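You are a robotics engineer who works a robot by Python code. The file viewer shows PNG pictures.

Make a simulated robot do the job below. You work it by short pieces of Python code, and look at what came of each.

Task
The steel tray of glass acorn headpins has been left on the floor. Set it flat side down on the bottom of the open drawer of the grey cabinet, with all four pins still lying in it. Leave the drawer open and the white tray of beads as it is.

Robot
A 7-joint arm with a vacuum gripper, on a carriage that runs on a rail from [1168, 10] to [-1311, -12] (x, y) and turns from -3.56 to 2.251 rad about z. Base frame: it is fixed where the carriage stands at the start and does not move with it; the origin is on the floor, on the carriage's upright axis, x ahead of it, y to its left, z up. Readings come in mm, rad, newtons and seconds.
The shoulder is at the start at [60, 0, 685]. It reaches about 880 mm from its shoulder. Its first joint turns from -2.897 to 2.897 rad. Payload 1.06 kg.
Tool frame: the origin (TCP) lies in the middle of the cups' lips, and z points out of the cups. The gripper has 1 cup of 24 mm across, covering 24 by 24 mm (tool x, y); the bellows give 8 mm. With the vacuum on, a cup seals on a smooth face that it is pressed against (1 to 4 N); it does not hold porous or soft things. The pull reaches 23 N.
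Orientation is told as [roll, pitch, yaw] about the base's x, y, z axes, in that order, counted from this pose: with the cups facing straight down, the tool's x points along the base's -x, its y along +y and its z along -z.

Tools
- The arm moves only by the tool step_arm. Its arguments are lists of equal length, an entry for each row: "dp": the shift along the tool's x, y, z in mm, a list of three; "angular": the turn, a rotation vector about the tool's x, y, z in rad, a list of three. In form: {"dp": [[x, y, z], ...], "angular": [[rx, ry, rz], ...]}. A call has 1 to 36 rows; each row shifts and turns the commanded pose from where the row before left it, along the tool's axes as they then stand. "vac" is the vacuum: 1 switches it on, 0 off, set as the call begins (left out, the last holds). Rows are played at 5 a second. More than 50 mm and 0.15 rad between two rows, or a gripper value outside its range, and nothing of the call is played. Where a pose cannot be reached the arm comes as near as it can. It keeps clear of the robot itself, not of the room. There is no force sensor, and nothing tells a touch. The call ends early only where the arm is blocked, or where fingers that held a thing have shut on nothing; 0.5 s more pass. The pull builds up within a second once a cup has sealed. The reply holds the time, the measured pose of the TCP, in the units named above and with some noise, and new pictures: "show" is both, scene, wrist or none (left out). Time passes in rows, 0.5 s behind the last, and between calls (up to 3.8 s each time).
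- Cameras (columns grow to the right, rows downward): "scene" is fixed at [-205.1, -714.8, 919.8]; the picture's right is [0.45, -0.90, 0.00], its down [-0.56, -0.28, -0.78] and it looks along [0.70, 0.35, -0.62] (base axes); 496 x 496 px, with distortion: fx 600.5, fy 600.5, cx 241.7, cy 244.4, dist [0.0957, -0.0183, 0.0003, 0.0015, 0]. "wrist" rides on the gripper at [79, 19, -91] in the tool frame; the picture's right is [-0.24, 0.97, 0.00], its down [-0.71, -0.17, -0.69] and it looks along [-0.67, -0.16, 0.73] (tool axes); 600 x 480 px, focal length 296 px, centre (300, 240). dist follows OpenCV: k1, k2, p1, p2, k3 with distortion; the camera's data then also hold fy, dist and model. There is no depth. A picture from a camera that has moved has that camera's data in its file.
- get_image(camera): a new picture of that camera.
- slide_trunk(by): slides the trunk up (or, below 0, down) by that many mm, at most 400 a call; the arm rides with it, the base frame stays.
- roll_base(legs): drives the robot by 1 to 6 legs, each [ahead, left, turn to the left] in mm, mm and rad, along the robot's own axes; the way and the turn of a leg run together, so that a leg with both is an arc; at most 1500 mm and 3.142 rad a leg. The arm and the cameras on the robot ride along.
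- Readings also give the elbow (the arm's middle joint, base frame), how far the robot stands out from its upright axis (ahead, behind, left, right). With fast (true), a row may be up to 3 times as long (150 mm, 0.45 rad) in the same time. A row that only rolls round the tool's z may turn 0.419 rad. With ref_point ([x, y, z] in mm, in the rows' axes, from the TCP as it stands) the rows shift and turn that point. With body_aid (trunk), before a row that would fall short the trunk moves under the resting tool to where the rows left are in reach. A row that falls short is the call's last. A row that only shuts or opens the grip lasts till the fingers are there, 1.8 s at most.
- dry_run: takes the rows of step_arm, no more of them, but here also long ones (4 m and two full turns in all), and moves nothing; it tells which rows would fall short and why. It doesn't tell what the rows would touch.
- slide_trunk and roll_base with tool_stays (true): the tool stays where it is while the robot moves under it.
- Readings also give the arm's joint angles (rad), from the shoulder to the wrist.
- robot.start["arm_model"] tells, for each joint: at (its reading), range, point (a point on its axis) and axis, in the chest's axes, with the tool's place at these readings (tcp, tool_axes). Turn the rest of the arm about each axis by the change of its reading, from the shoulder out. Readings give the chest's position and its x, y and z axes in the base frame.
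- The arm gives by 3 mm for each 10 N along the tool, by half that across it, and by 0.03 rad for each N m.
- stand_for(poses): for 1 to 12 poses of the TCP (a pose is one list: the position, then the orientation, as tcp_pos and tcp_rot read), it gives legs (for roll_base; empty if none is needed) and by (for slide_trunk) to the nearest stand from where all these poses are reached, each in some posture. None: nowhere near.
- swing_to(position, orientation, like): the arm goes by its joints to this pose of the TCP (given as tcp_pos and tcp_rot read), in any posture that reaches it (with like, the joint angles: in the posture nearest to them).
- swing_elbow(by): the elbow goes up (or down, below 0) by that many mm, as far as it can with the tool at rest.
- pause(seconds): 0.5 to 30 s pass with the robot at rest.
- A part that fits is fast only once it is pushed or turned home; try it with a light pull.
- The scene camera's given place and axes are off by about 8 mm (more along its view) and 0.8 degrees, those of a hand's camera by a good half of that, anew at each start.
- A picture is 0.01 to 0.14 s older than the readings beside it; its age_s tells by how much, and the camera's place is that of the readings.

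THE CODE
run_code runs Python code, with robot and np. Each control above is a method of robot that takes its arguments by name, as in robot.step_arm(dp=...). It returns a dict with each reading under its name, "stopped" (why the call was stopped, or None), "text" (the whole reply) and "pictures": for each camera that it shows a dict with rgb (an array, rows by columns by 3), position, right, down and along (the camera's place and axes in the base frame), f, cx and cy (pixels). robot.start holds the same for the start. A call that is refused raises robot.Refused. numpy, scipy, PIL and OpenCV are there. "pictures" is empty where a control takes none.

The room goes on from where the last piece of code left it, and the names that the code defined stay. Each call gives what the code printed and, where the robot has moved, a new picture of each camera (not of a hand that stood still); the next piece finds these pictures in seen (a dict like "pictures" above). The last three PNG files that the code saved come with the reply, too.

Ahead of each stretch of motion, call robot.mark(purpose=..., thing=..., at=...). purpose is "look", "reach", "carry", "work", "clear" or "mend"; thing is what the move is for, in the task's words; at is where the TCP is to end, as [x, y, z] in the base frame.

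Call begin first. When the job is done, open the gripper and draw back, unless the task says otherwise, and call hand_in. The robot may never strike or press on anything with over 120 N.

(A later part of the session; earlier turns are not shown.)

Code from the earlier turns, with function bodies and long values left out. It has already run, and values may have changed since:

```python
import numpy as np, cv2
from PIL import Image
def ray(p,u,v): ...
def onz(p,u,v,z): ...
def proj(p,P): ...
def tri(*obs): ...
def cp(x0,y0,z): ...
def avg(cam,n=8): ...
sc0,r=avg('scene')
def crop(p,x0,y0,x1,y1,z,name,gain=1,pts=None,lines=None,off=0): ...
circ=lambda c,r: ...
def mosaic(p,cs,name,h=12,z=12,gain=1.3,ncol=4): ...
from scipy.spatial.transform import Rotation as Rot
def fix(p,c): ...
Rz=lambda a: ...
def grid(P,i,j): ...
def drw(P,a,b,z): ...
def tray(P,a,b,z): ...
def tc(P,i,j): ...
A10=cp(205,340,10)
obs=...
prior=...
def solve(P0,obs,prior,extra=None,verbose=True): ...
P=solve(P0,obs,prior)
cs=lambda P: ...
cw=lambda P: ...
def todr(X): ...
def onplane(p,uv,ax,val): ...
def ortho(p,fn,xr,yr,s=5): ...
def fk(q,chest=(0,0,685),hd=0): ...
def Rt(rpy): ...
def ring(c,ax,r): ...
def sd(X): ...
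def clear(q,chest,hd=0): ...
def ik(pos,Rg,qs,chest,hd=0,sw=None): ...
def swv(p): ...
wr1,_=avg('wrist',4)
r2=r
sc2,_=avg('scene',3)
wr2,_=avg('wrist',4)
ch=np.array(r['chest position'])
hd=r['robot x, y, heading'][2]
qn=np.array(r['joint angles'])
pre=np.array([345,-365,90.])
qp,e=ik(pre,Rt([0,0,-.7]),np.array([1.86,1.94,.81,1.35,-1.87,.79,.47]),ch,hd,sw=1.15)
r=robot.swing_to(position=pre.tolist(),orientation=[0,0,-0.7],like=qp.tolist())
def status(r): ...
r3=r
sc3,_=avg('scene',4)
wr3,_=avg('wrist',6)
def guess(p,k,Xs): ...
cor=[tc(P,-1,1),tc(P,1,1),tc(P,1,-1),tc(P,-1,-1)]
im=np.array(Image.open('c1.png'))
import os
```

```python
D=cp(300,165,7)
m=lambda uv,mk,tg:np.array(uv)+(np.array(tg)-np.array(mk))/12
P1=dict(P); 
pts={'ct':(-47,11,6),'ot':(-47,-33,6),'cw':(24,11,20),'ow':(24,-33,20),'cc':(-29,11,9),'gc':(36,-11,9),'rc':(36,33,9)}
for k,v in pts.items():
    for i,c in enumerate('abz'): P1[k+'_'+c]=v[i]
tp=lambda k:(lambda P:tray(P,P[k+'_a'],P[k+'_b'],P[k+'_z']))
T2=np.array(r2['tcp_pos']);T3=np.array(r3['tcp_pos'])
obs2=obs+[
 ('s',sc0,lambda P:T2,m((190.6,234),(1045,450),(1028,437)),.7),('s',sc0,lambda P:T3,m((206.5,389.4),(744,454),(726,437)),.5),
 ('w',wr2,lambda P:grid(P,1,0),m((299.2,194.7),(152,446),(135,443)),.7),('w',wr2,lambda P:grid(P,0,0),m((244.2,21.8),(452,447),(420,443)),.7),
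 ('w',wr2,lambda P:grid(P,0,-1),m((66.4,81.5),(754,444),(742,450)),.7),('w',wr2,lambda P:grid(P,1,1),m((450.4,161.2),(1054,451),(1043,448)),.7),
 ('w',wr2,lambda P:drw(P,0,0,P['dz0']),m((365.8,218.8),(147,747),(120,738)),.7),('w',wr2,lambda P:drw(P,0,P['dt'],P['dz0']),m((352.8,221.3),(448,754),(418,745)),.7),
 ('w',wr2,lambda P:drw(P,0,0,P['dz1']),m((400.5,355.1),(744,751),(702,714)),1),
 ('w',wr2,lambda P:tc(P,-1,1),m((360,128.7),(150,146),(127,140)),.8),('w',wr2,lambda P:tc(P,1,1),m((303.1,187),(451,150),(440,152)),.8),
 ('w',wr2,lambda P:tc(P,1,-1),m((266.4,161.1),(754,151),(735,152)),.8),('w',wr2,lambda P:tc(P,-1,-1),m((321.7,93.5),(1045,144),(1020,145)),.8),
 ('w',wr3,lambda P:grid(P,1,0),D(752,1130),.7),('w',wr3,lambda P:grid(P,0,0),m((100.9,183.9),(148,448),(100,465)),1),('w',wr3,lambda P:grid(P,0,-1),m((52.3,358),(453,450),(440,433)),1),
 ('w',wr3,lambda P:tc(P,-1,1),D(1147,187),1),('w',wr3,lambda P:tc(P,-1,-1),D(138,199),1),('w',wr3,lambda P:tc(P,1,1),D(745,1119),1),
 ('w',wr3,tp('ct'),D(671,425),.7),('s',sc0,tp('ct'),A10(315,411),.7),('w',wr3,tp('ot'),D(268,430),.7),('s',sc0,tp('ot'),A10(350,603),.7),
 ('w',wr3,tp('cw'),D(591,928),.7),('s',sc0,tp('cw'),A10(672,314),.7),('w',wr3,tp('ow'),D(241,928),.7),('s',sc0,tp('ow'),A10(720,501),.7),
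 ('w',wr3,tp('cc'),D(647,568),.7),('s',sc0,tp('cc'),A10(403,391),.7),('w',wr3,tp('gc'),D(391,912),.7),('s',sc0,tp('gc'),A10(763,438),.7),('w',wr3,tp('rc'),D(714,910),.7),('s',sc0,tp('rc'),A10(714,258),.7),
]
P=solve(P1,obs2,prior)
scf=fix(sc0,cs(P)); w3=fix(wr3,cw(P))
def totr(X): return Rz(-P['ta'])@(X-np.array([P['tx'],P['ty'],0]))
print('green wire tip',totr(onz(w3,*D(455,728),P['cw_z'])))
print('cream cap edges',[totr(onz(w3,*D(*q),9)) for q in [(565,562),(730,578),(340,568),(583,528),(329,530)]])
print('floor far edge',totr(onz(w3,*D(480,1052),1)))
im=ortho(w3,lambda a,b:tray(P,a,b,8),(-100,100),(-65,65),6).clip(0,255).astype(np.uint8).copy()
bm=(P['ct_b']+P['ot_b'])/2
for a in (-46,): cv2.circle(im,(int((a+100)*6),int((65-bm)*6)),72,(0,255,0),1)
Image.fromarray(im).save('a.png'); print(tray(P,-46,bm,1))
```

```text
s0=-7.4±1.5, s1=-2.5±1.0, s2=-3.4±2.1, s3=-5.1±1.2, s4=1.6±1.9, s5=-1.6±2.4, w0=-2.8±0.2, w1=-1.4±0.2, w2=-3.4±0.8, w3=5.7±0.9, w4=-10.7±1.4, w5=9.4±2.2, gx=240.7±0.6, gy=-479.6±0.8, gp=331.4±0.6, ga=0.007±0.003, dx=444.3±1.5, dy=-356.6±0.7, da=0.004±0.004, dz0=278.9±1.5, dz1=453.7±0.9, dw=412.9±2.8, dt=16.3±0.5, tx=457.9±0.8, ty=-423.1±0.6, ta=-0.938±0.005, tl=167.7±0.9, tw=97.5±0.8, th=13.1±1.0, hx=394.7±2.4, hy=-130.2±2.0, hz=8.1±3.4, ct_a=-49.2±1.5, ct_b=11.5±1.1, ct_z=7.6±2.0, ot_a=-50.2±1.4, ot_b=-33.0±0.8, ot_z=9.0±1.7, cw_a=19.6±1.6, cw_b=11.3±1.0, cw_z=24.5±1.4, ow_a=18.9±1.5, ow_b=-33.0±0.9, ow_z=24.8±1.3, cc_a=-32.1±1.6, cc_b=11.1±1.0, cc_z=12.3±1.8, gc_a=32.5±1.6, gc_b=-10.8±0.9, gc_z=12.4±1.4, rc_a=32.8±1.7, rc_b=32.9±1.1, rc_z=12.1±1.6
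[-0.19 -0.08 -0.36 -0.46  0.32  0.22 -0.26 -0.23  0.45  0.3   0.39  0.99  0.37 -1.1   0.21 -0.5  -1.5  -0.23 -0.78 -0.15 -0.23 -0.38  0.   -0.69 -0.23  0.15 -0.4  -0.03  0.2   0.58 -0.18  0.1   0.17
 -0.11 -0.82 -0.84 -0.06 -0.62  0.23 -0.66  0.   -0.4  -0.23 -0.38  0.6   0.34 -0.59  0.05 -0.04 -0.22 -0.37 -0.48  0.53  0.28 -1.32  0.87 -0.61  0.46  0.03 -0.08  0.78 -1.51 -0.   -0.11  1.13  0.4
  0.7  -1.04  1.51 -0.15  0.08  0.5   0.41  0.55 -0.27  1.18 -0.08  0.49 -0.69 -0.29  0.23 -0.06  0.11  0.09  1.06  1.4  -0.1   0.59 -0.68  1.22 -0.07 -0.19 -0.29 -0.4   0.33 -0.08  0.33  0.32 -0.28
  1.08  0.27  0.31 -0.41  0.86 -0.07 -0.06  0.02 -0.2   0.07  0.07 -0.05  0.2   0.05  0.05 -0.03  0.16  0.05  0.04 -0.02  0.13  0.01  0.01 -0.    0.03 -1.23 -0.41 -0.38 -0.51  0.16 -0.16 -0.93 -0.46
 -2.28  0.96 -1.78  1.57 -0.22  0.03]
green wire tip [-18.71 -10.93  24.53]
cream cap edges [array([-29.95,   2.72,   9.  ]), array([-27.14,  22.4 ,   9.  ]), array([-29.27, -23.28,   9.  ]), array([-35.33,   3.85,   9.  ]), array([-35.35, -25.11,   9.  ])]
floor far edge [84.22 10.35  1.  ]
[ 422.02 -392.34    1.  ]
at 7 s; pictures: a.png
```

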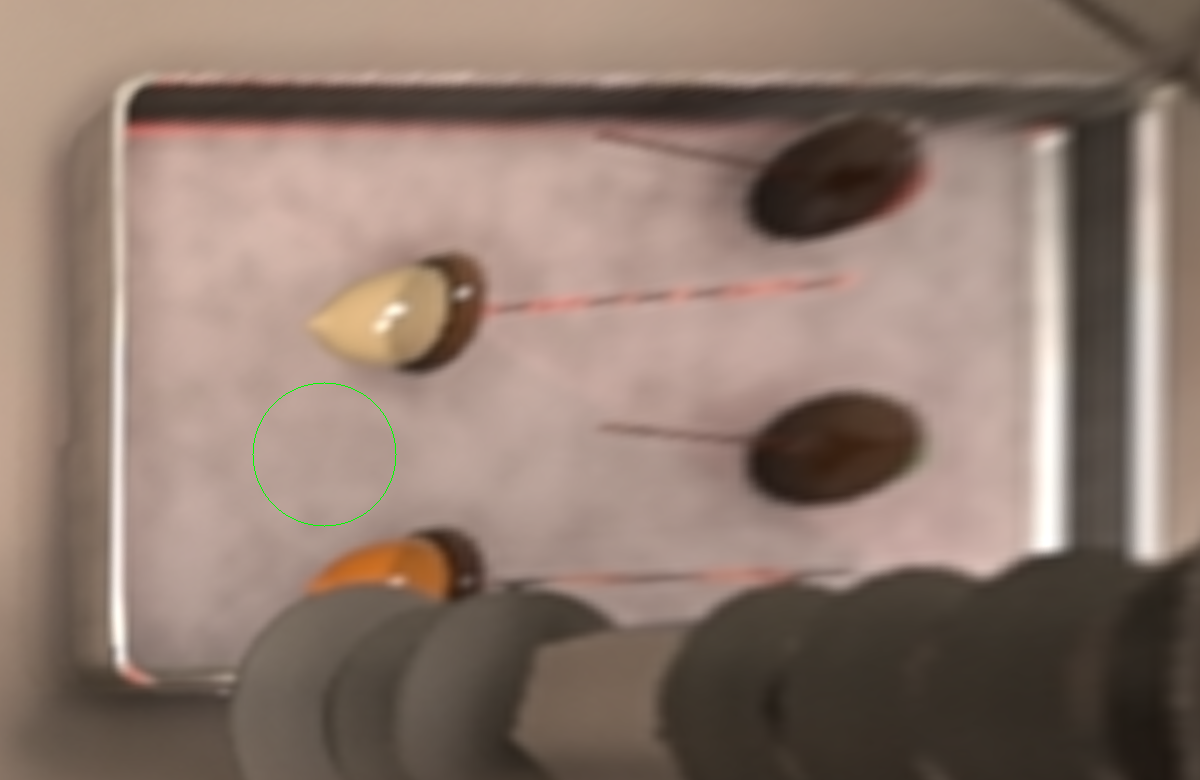

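```python
from scipy.interpolate import CubicSpline, PchipInterpolator
cmd=dict(p=np.array([345.7,-365.3,89.8]),R=Rt([0,0,-0.701]))
def rows(poses):
    p,R=cmd['p'].copy(),cmd['R'].copy(); dp=[];an=[]
    for pp,RR in poses:
        dp.append((R.T@(pp-p)).tolist()); an.append(Rot.from_matrix(R.T@RR).as_rotvec().tolist()); p,R=np.array(pp,float),RR
    return dp,an
def go(poses,**kw):
    dp,an=rows(poses); r=robot.step_arm(dp=dp,angular=an,**kw)
    cmd['p'],cmd['R']=np.array(poses[-1][0],float),poses[-1][1]
    print(r['text'],'\nstopped',r['stopped'],'aim',cmd['p']); status(r); return r
def path(wps,n,ease=True):
    wps=np.array(wps,float); d=np.r_[0,np.cumsum(np.linalg.norm(np.diff(wps[:,:3],axis=0),axis=1))]
    f=PchipInterpolator(d,wps); s=np.arange(1,n+1)/n
    if ease: s=.15*s+.85*(3*s**2-2*s**3)
    return [(w[:3],Rt(w[3:])) for w in f(s*d[-1])]
def check(poses,r,sw=None):
    ch=np.array(r['chest position']); q=np.array(r['joint angles'])
    for pp,RR in poses:
        q,e=ik(pp,RR,q,ch,0,sw=sw); print(pp,q,round(e,1),round(swv(fk(q,ch)[2]),2),{k:round(v) for k,v in clear(q,ch).items() if v<100})
yw=-0.705
hov=tray(P,-53,-11,17)
ps=path([[*cmd['p'],0,0,-.701],[*tray(P,-92,-25,32),0,0,yw],[*hov,0,0,yw]],9)
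check(ps,r3); check(ps[-3:],r3,sw=.7)
dp,an=rows(ps); print(robot.dry_run(dp=dp,angular=an)['text'])
```

```text
[ 347.86 -364.96   83.98] [ 2.09  1.68  0.72  1.73 -1.91  0.77  0.54] 0.0 1.05 {'fore': 56, 'wr': 46, 'hand': 56}
[ 352.73 -364.41   72.59] [ 2.07  1.71  0.72  1.7  -1.92  0.77  0.55] 0.0 1.06 {'fore': 52, 'wr': 42, 'hand': 52}
[ 360.23 -363.94   58.53] [ 2.04  1.75  0.72  1.65 -1.93  0.76  0.55] 0.0 1.07 {'fore': 47, 'wr': 37, 'hand': 47}
[ 369.95 -363.71   44.77] [ 2.01  1.79  0.72  1.6  -1.93  0.76  0.55] 0.0 1.08 {'fore': 43, 'wr': 33, 'hand': 43}
[ 381.04 -363.66   33.74] [ 1.98  1.83  0.72  1.55 -1.93  0.75  0.55] 0.0 1.1 {'fore': 40, 'wr': 30, 'hand': 40}
[ 392.75 -366.73   26.01] [ 1.94  1.85  0.74  1.5  -1.92  0.76  0.54] 0.0 1.12 {'fore': 36, 'wr': 26, 'hand': 36}
[ 404.22 -375.16   20.68] [ 1.91  1.88  0.76  1.44 -1.89  0.76  0.51] 0.0 1.13 {'fore': 31, 'wr': 23, 'hand': 33}
[ 413.2  -382.97   17.91] [ 1.88  1.9   0.78  1.39 -1.86  0.77  0.48] 0.0 1.15 {'fore': 27, 'wr': 22, 'hand': 32}
[ 417.67 -386.84   17.  ] [ 1.87  1.9   0.79  1.37 -1.84  0.77  0.47] 0.0 1.15 {'fore': 25, 'wr': 22, 'hand': 32}
[ 404.22 -375.16   20.68] [ 1.66  1.71  0.49  1.44 -1.62  0.48  0.6 ] 0.0 0.7 {'el': 95, 'fore': 24, 'wr': 23, 'hand': 33}
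[ 413.2  -382.97   17.91] [ 1.64  1.72  0.49  1.39 -1.56  0.49  0.55] 0.0 0.7 {'el': 86, 'fore': 18, 'wr': 22, 'hand': 32}
[ 417.67 -386.84   17.  ] [ 1.63  1.73  0.5   1.37 -1.53  0.49  0.52] 0.0 0.7 {'el': 81, 'fore': 15, 'wr': 22, 'hand': 32}
every row is in reach
at 7 s; pictures: scene, wrist
```

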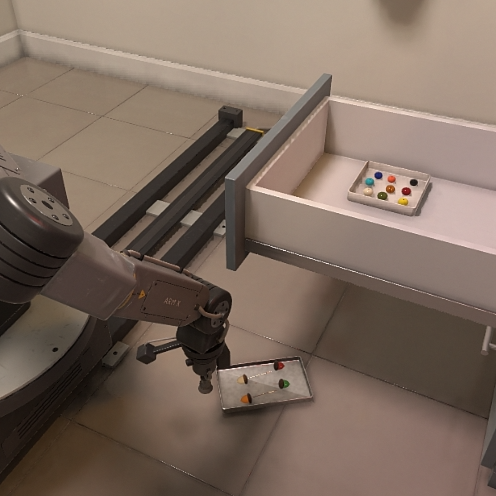

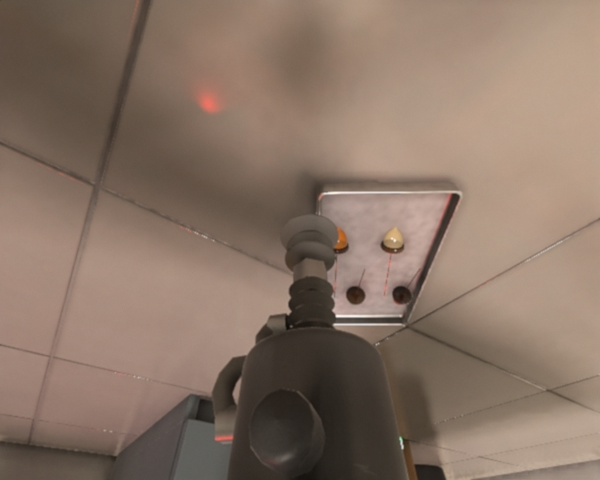

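```python
hov=tray(P,-53,-11,19)
ps=path([[*cmd['p'],0,0,-.701],[*tray(P,-88,-30,37),0,0,yw],[*hov,0,0,yw]],9)
robot.mark(purpose='reach',thing='steel tray of glass acorn headpins',at=hov.tolist())
r4=go(ps); sc4,_=avg('scene',3); wr4,_=avg('wrist',5)
w4=fix(wr4,cw(P)); g=tray(P,-45,-11,1)
rim=np.array([tc(P,-1,1),tc(P,1,1),tc(P,1,-1),tc(P,-1,-1),tc(P,-1,1)])
crop(wr4,160,110,500,400,4,'a.png',pts=proj(w4,np.array([tp(k)(P) for k in pts])),lines=[proj(w4,circ(g,12)),proj(w4,rim)])
crop(sc4,150,220,350,430,5,'b.png',gain=1.4)
```

```text
time_s: 8.9
tcp_pos: [418.9, -386.7, 19.6]
tcp_rot: [-0.002, -0.001, -0.701]
joint angles: [1.813, 1.843, 0.716, 1.391, -1.785, 0.702, 0.504]
elbow: [212.2, -302.9, 489.0]
joints allow a turn about the tool's z of: [2.618, -3.491]
trunk travel left (down, up): [-12.0, 578.0]
robot x, y, heading: [203.1, 4.1, 0.005]
stands out: [1178.0, 1725.0, 218.0, 432.0]
chest position: [201.8, 2.5, 604.4]
chest axes: [[1.0, 0.0, 0.0], [0.0, 1.0, 0.0], [0.0, 0.0, 1.0]] 
stopped None aim [ 417.67 -386.84   19.  ]
fk [ 417.92 -385.33   20.2 ] sw 1.038 {'up': 181, 'el': 121, 'fore': 20, 'wr': 18, 'hand': 28, 'cam': 148}
at 9 s; pictures: scene, wrist, a.png, b.png
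```

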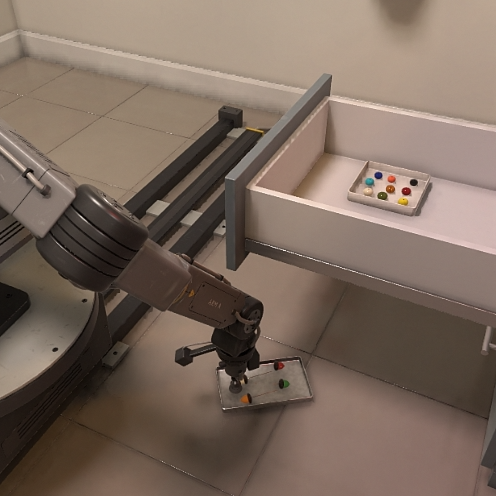

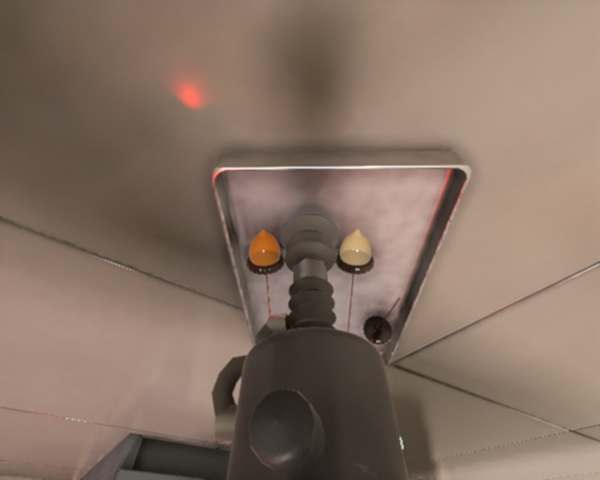

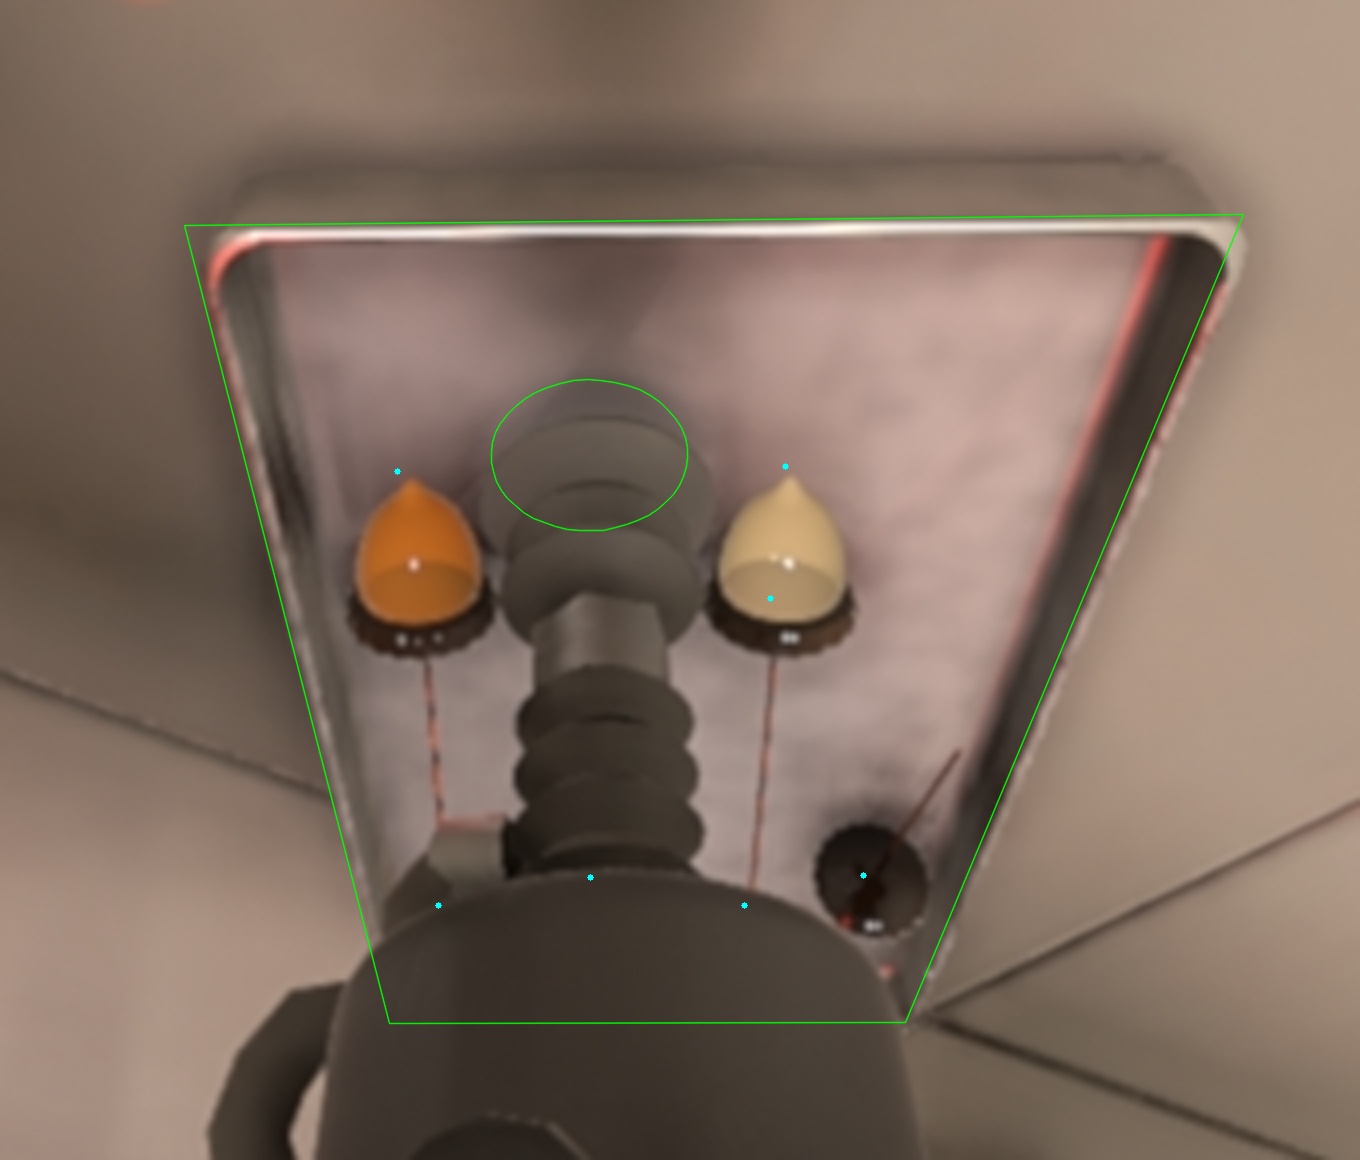

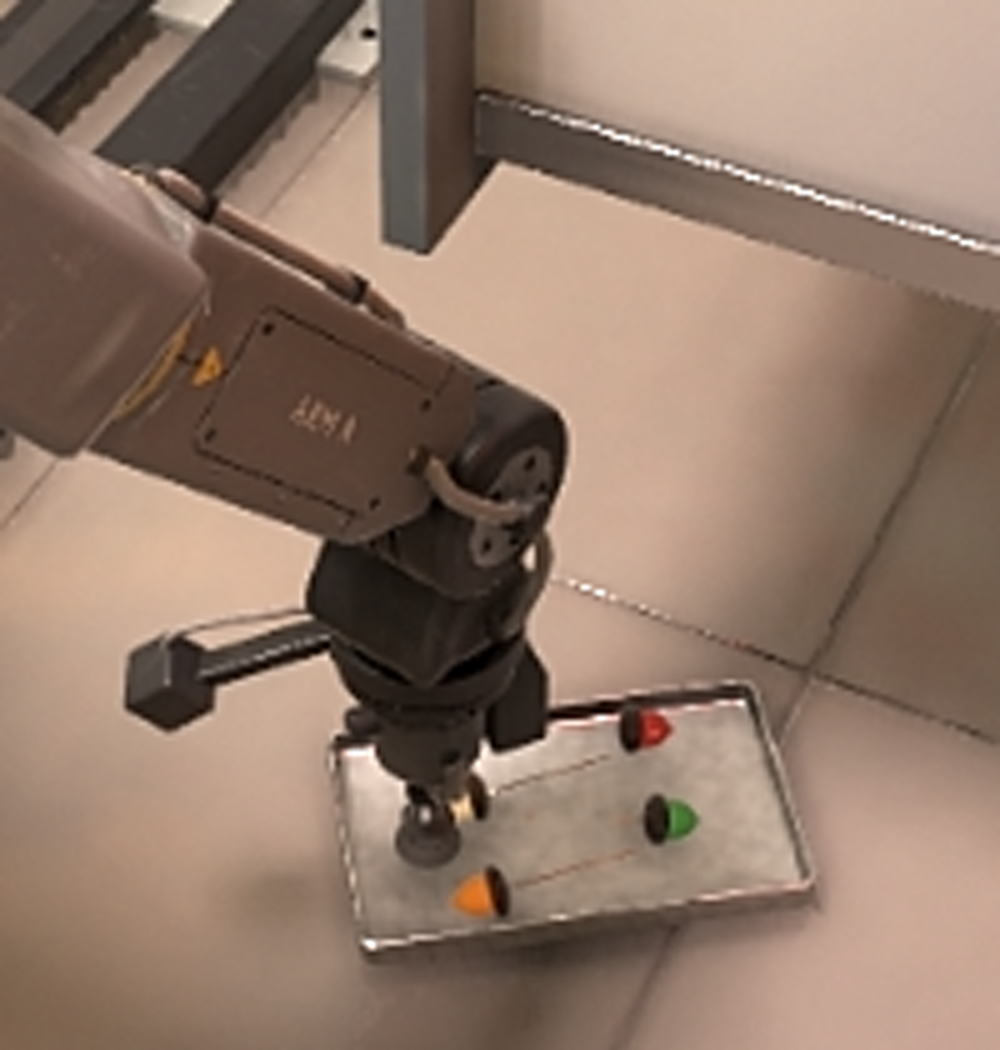

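```python
Rg=Rt([0,0,yw])
ps=[(tray(P,a,-11,z),Rg) for a,z in [(-50.5,15),(-47,9),(-45.3,4.5),(-45,1),(-45,-1.5),(-45,-3),(-45,-3)]]
robot.mark(purpose='reach',thing='steel tray of glass acorn headpins',at=ps[-1][0].tolist())
r5=go(ps,vac=1); sc5,_=avg('scene',3); wr5,_=avg('wrist',4)
crop(wr5,160,110,500,400,4,'a.png')
crop(sc5,190,320,330,430,8,'b.png',gain=1.4)
```

```text
time_s: 10.6
tcp_pos: [422.6, -392.6, 2.8]
tcp_rot: [-0.004, -0.003, -0.701]
joint angles: [1.742, 1.868, 0.677, 1.288, -1.698, 0.646, 0.454]
elbow: [230.5, -306.4, 480.2]
joints allow a turn about the tool's z of: [2.618, -3.316]
trunk travel left (down, up): [-12.0, 578.0]
robot x, y, heading: [203.1, 4.1, 0.005]
stands out: [1178.0, 1725.0, 218.0, 441.0]
chest position: [201.7, 2.7, 604.7]
chest axes: [[1.0, 0.0, 0.0003], [0.0, 1.0, -0.0005], [-0.0003, 0.0005, 1.0]] 
stopped None aim [ 422.4 -393.3   -3. ]
fk [ 422.84 -392.42    2.18] sw 0.972 {'up': 160, 'el': 105, 'fore': 26, 'wr': 35, 'hand': 45, 'cam': 161}
at 11 s; pictures: scene, wrist, a.png, b.png
```

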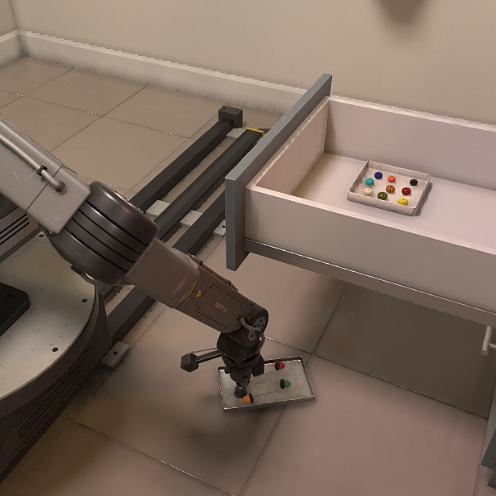

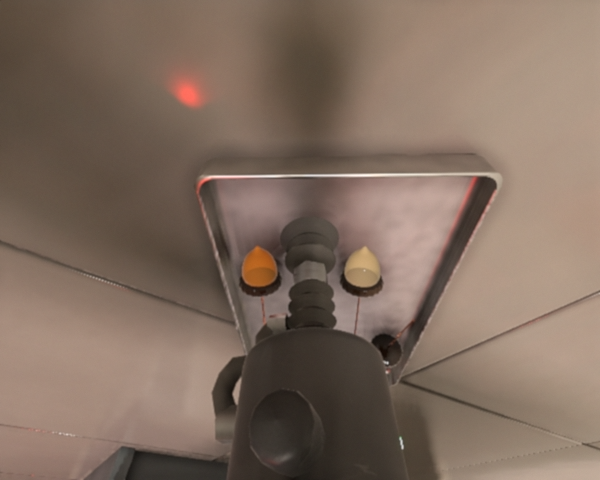

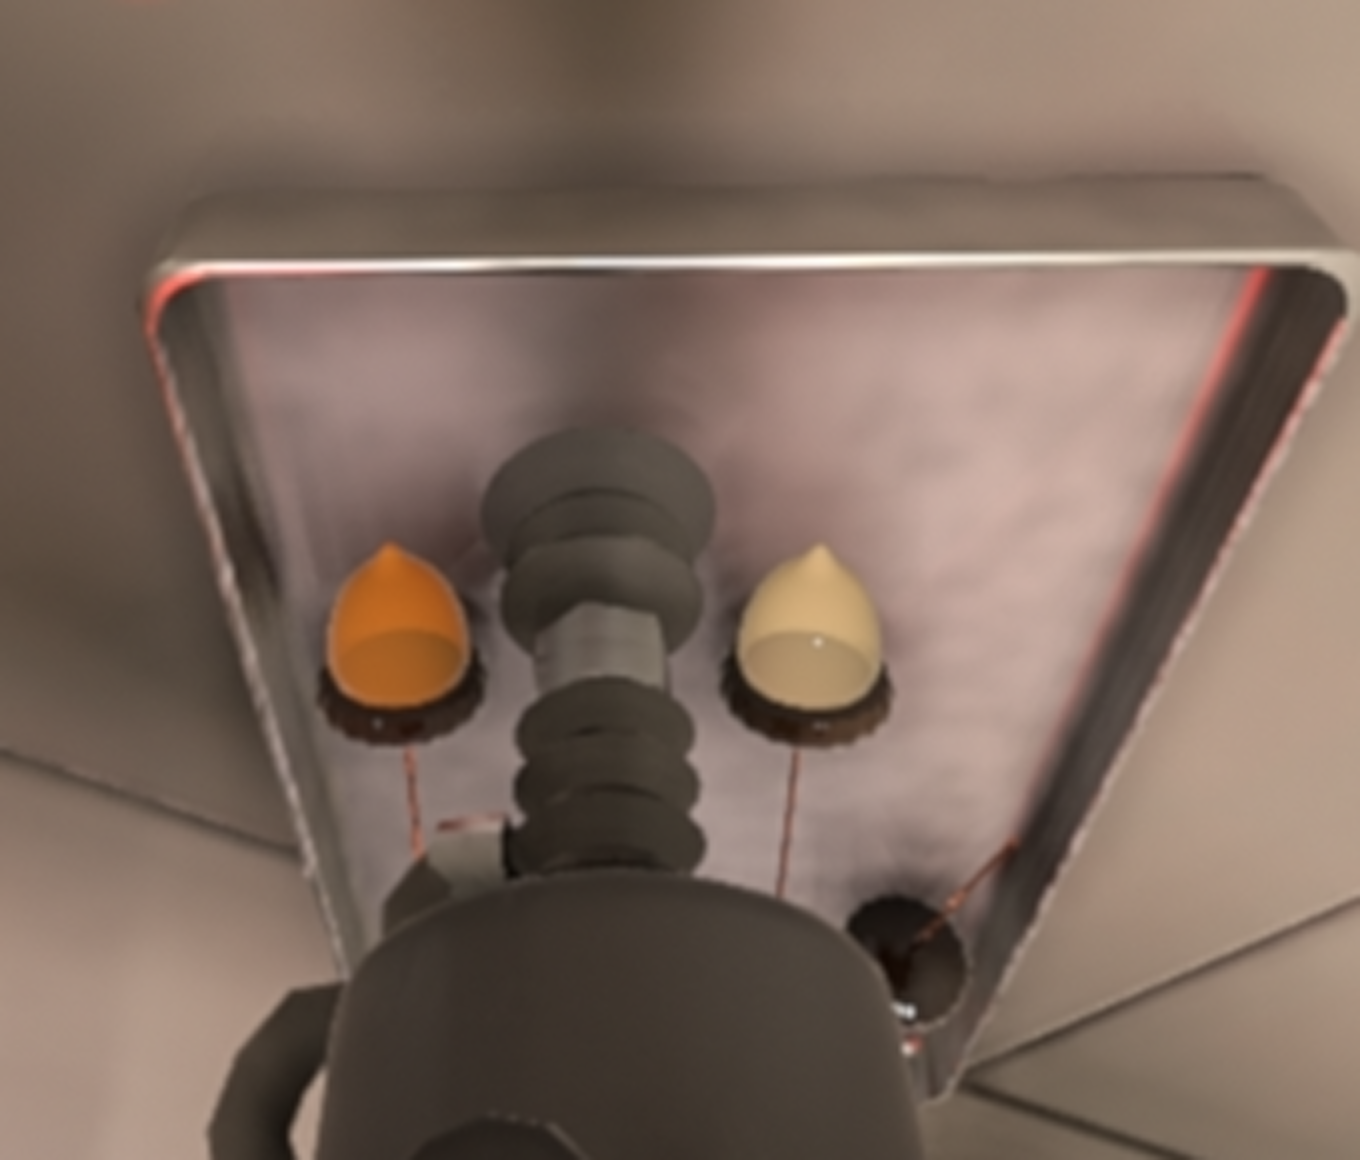

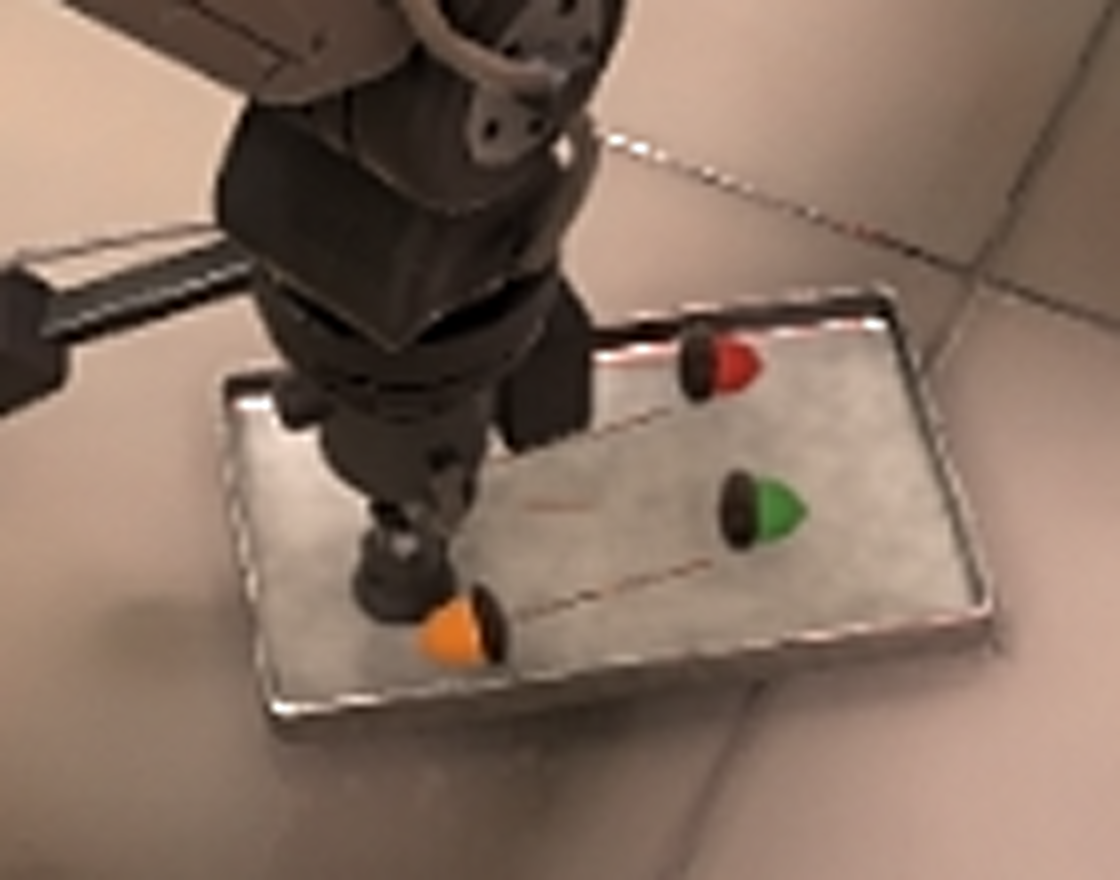

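```python
g=cmd['p'].copy()
ps=[(np.array([g[0]+dx,g[1],z]),Rg) for dx,z in [(0,0),(0,3),(0,6),(-1,10),(-4,14),(-9,18),(-14,21),(-17,23)]]
robot.mark(purpose='carry',thing='steel tray of glass acorn headpins',at=ps[-1][0].tolist())
r6=go(ps); sc6,_=avg('scene',3); wr6,_=avg('wrist',4)
crop(wr6,160,110,500,400,4,'a.png')
crop(sc6,190,320,330,430,8,'b.png',gain=1.4)
```

```text
time_s: 12.6
tcp_pos: [405.5, -392.5, 24.2]
tcp_rot: [0.0, 0.0, -0.701]
joint angles: [1.789, 1.789, 0.649, 1.398, -1.707, 0.639, 0.487]
elbow: [217.0, -313.2, 502.6]
joints allow a turn about the tool's z of: [2.618, -3.491]
trunk travel left (down, up): [-12.0, 578.0]
robot x, y, heading: [203.1, 4.1, 0.005]
stands out: [1178.0, 1725.0, 218.0, 440.0]
chest position: [201.8, 2.5, 604.6]
chest axes: [[1.0, 0.0, 0.0], [0.0, 1.0, 0.0], [0.0, 0.0, 1.0]] 
stopped None aim [ 405.4 -393.3   23. ]
fk [ 405.18 -391.17   23.85] sw 0.926 {'up': 179, 'el': 121, 'fore': 27, 'wr': 22, 'hand': 32, 'cam': 149}
at 13 s; pictures: scene, wrist, a.png, b.png
```

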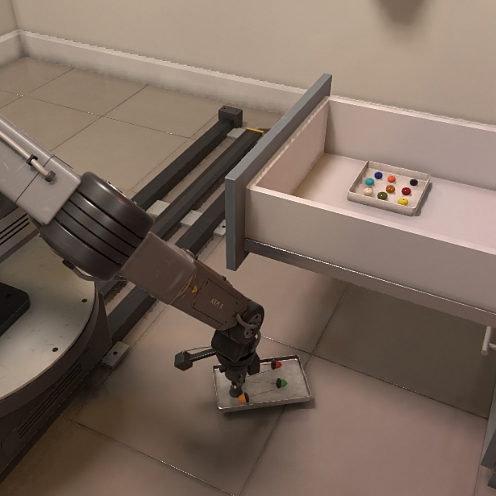

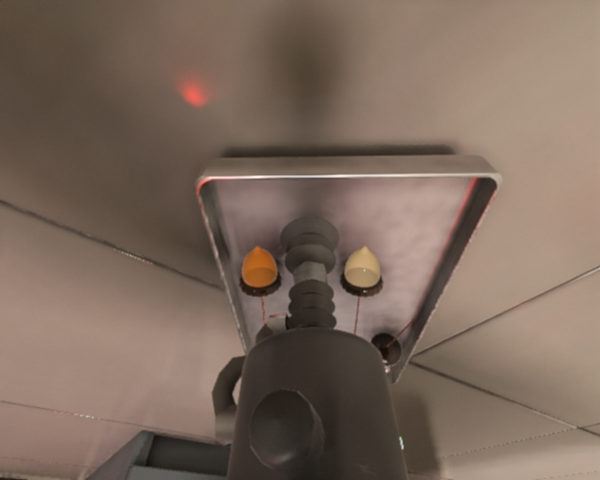

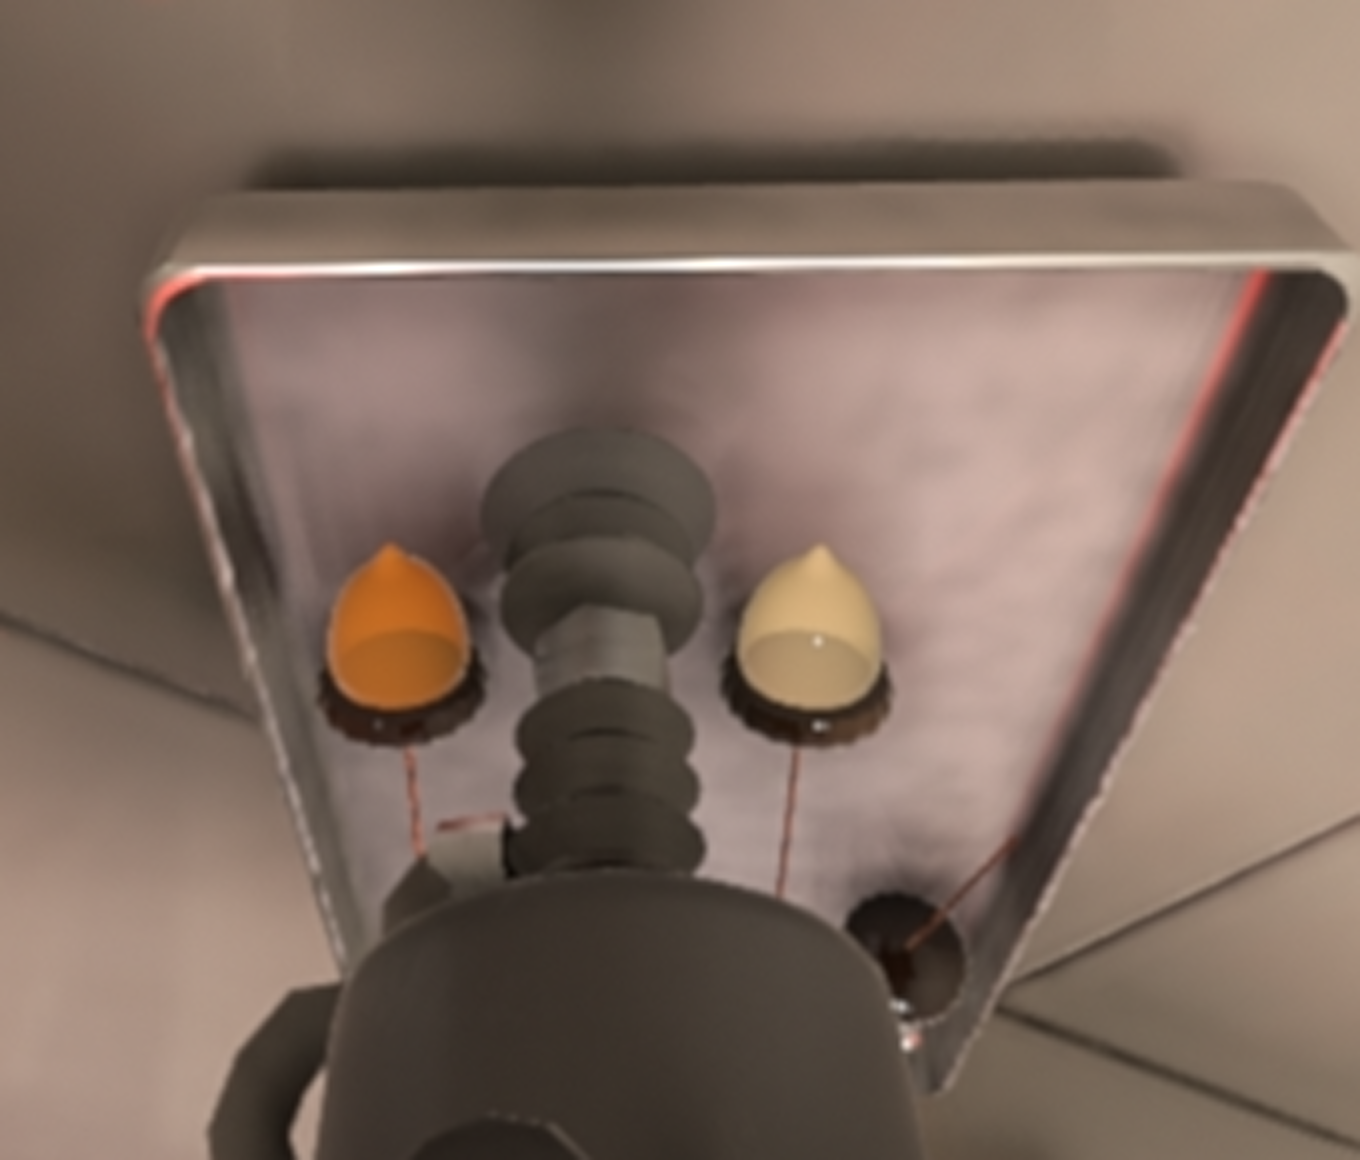

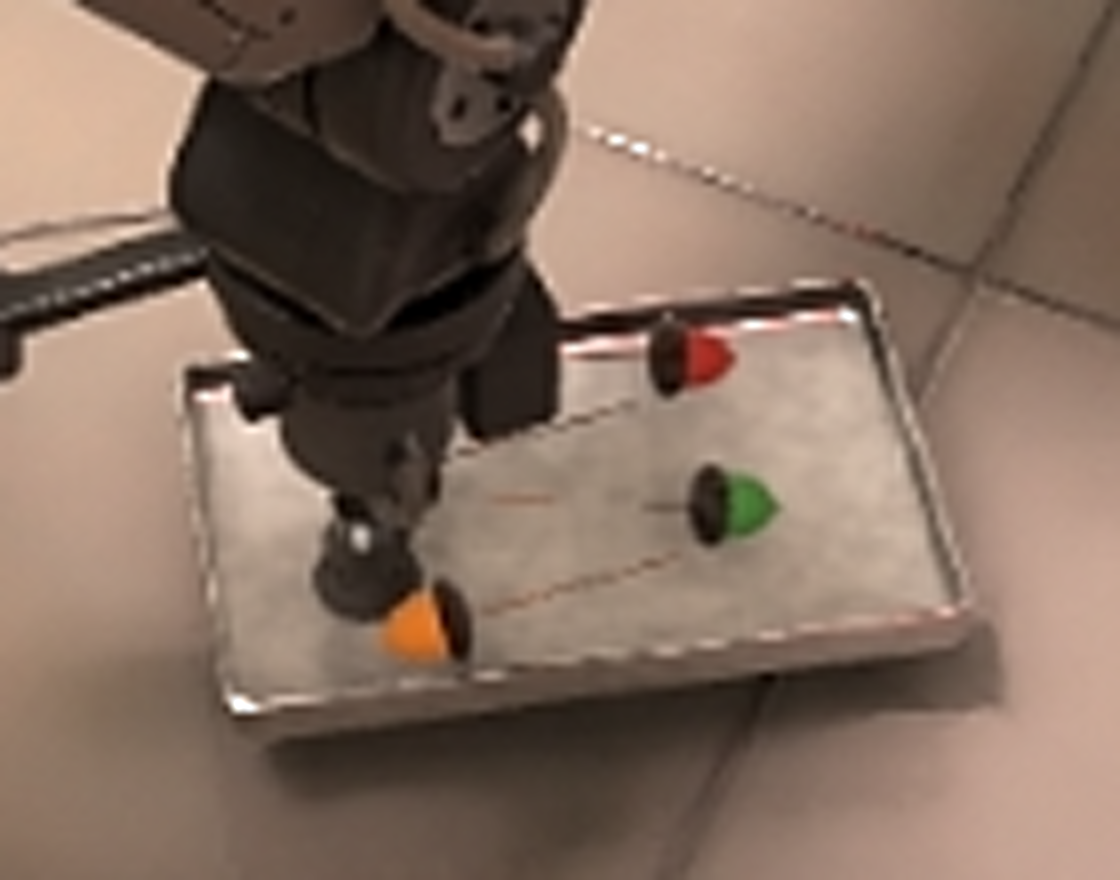

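```python
yp=yw+(-np.pi/2+P['da']-P['ta']); print(yp)
wps=[[*cmd['p'],0,0,yw],[362,-412,62,0,0,yw-.08],[352,-470,250,0,0,yw-.46],[372,-535,430,0,0,yp],[425,-558,482,0,0,yp],[555,-558,478,0,0,yp]]
ps=path(wps,36)
def traypts(pp,RR):
    M=RR@Rg.T@Rz(P['ta'])
    return [pp+M@np.array([a+45,b+11,z]) for a in np.linspace(-85,85,9) for b in (-50,0,50) for z in (-3,22)]
check(ps[1::3],r6); check(ps[4::6],r6,sw=.3)
print([round(min(sd(x) for x in traypts(*p))) for p in ps])
dp,an=rows(ps); print(np.linalg.norm(dp,axis=1)); print(robot.dry_run(dp=dp,angular=an)['text'])
```

```text
-1.3331946296367914
[ 395.97 -396.52   28.98] [ 1.81  1.77  0.65  1.41 -1.69  0.64  0.48] 0.0 0.92 {'fore': 34, 'wr': 26, 'hand': 36}
[ 368.91 -406.51   49.24] [ 1.88  1.71  0.64  1.47 -1.67  0.64  0.47] 0.0 0.89 {'fore': 49, 'wr': 39, 'hand': 49}
[ 358.85 -421.27   87.13] [ 1.93  1.63  0.68  1.54 -1.62  0.68  0.5 ] 0.0 0.89 {'fore': 58, 'wr': 48, 'hand': 58}
[ 354.49 -439.29  146.11] [ 1.98  1.51  0.75  1.62 -1.53  0.75  0.57] 0.0 0.9 {'fore': 72, 'wr': 62, 'hand': 72, 'cam': 91}
[ 352.22 -460.22  218.98] [ 2.04  1.37  0.84  1.68 -1.41  0.84  0.63] 0.0 0.91 {'fore': 87, 'wr': 77, 'hand': 87, 'cam': 76}
[ 353.14 -484.77  293.67] [ 2.07  1.26  0.95  1.68 -1.27  0.95  0.63] 0.0 0.92 {'wr': 96, 'hand': 88, 'cam': 70}
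[ 360.35 -511.86  370.04] [ 2.08  1.17  1.06  1.61 -1.14  1.09  0.62] 0.0 0.94 {'hand': 84, 'cam': 68}
[ 373.55 -536.94  434.67] [ 2.04  1.12  1.13  1.48 -1.05  1.22  0.58] 0.0 0.95 {'cam': 97}
[ 422.62 -557.94  481.86] [ 1.89  1.11  1.16  1.29 -1.    1.35  0.56] 0.0 0.98 {}
[ 474.2  -558.    481.69] [ 1.76  1.14  1.15  1.19 -1.01  1.38  0.61] 0.0 0.99 {}
[ 520.22 -558.    480.19] [ 1.63  1.18  1.13  1.07 -1.01  1.41  0.64] 0.0 1.0 {}
[ 550.21 -558.    478.36] [ 1.55  1.21  1.12  0.98 -1.02  1.43  0.64] 0.0 1.01 {}
[ 368.91 -406.51   49.24] [ 1.52  1.54  0.23  1.47 -1.05  0.26  0.29] 0.0 0.3 {'el': 77, 'fore': 47, 'wr': 39, 'hand': 49}
[ 354.49 -439.29  146.11] [ 1.59  1.29  0.27  1.62 -0.84  0.35  0.27] 0.0 0.3 {'fore': 72, 'wr': 62, 'hand': 72, 'cam': 91}
[ 353.14 -484.77  293.67] [ 1.66  0.97  0.36  1.68 -0.54  0.59  0.23] 0.0 0.3 {'wr': 96, 'hand': 88, 'cam': 70}
[ 373.55 -536.94  434.67] [ 1.65  0.8   0.42  1.48 -0.37  0.94  0.21] 0.0 0.3 {'cam': 97}
[ 474.2  -558.    481.69] [ 1.43  0.87  0.39  1.19 -0.33  1.14  0.3 ] 0.0 0.3 {}
[ 550.21 -558.    478.36] [ 1.27  0.98  0.36  0.98 -0.32  1.23  0.38] 0.0 0.3 {}
[233, 229, 224, 218, 210, 201, 189, 175, 159, 141, 122, 101, 81, 66, 53, 49, 52, 55, 56, 56, 54, 51, 48, 47, 53, 59, 59, 60, 59, 58, 59, 57, 57, 56, 57, 58]
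[ 4.38  7.24  9.97 12.15 13.21 12.91 13.64 16.03 18.43 20.7  22.71 24.34 25.48 26.04 25.93 25.83 26.88 27.41 27.33 26.64 25.36 23.57 21.7  26.07 26.59 20.74 17.17 17.31 17.09 16.49 15.48 14.08 12.29
 10.13  7.62  4.8 ]
every row is in reach
at 13 s; pictures: scene, wrist
```

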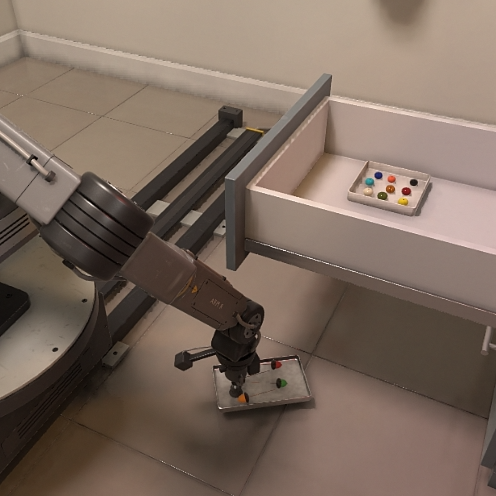

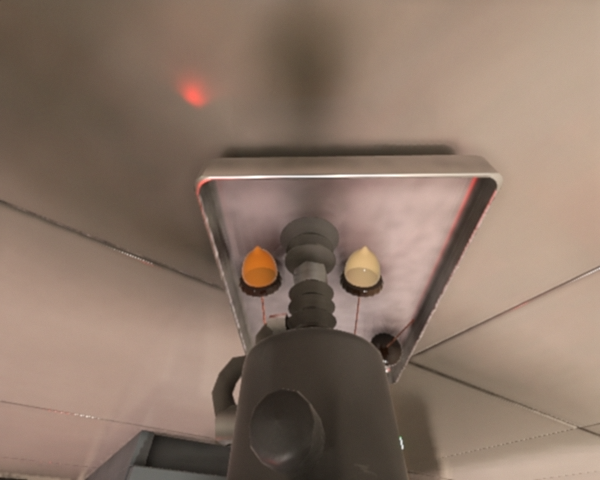

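```python
def smooth(ps,k=2):
    X=np.array([cmd['p']]+[p for p,_ in ps])
    for _ in range(k): X[1:-1]=.25*X[:-2]+.5*X[1:-1]+.25*X[2:]
    return [(x,R) for x,(_,R) in zip(X[1:],ps)]
ps=smooth(ps,3); print(min(min(sd(x) for x in traypts(*p)) for p in ps))
robot.mark(purpose='carry',thing='steel tray of glass acorn headpins',at=ps[-1][0].tolist())
r7=go(ps); sc7,_=avg('scene',3); wr7,_=avg('wrist',5)
crop(wr7,0,0,600,480,2,'a.png')
crop(sc7,216,0,496,280,4,'b.png')
```

```text
42.766863714653624
time_s: 20.1
tcp_pos: [555.3, -557.4, 478.1]
tcp_rot: [0.002, -0.002, -1.336]
joint angles: [1.536, 1.21, 1.114, 0.979, -1.014, 1.422, 0.651]
elbow: [306.2, -312.1, 707.1]
joints allow a turn about the tool's z of: [2.443, -3.665]
trunk travel left (down, up): [-12.0, 578.0]
robot x, y, heading: [203.1, 4.1, 0.005]
stands out: [1178.0, 1725.0, 218.0, 611.0]
chest position: [201.1, 1.6, 605.1]
chest axes: [[1.0, 0.0, 0.0], [0.0, 1.0, 0.0], [0.0, 0.0, 1.0]] 
stopped None aim [ 555. -558.  478.]
fk [ 554.59 -556.58  477.52] sw 1.007 {'up': 230, 'el': 212, 'fore': 174, 'wr': 164, 'hand': 109, 'cam': 121}
at 20 s; pictures: scene, wrist, a.png, b.png
```

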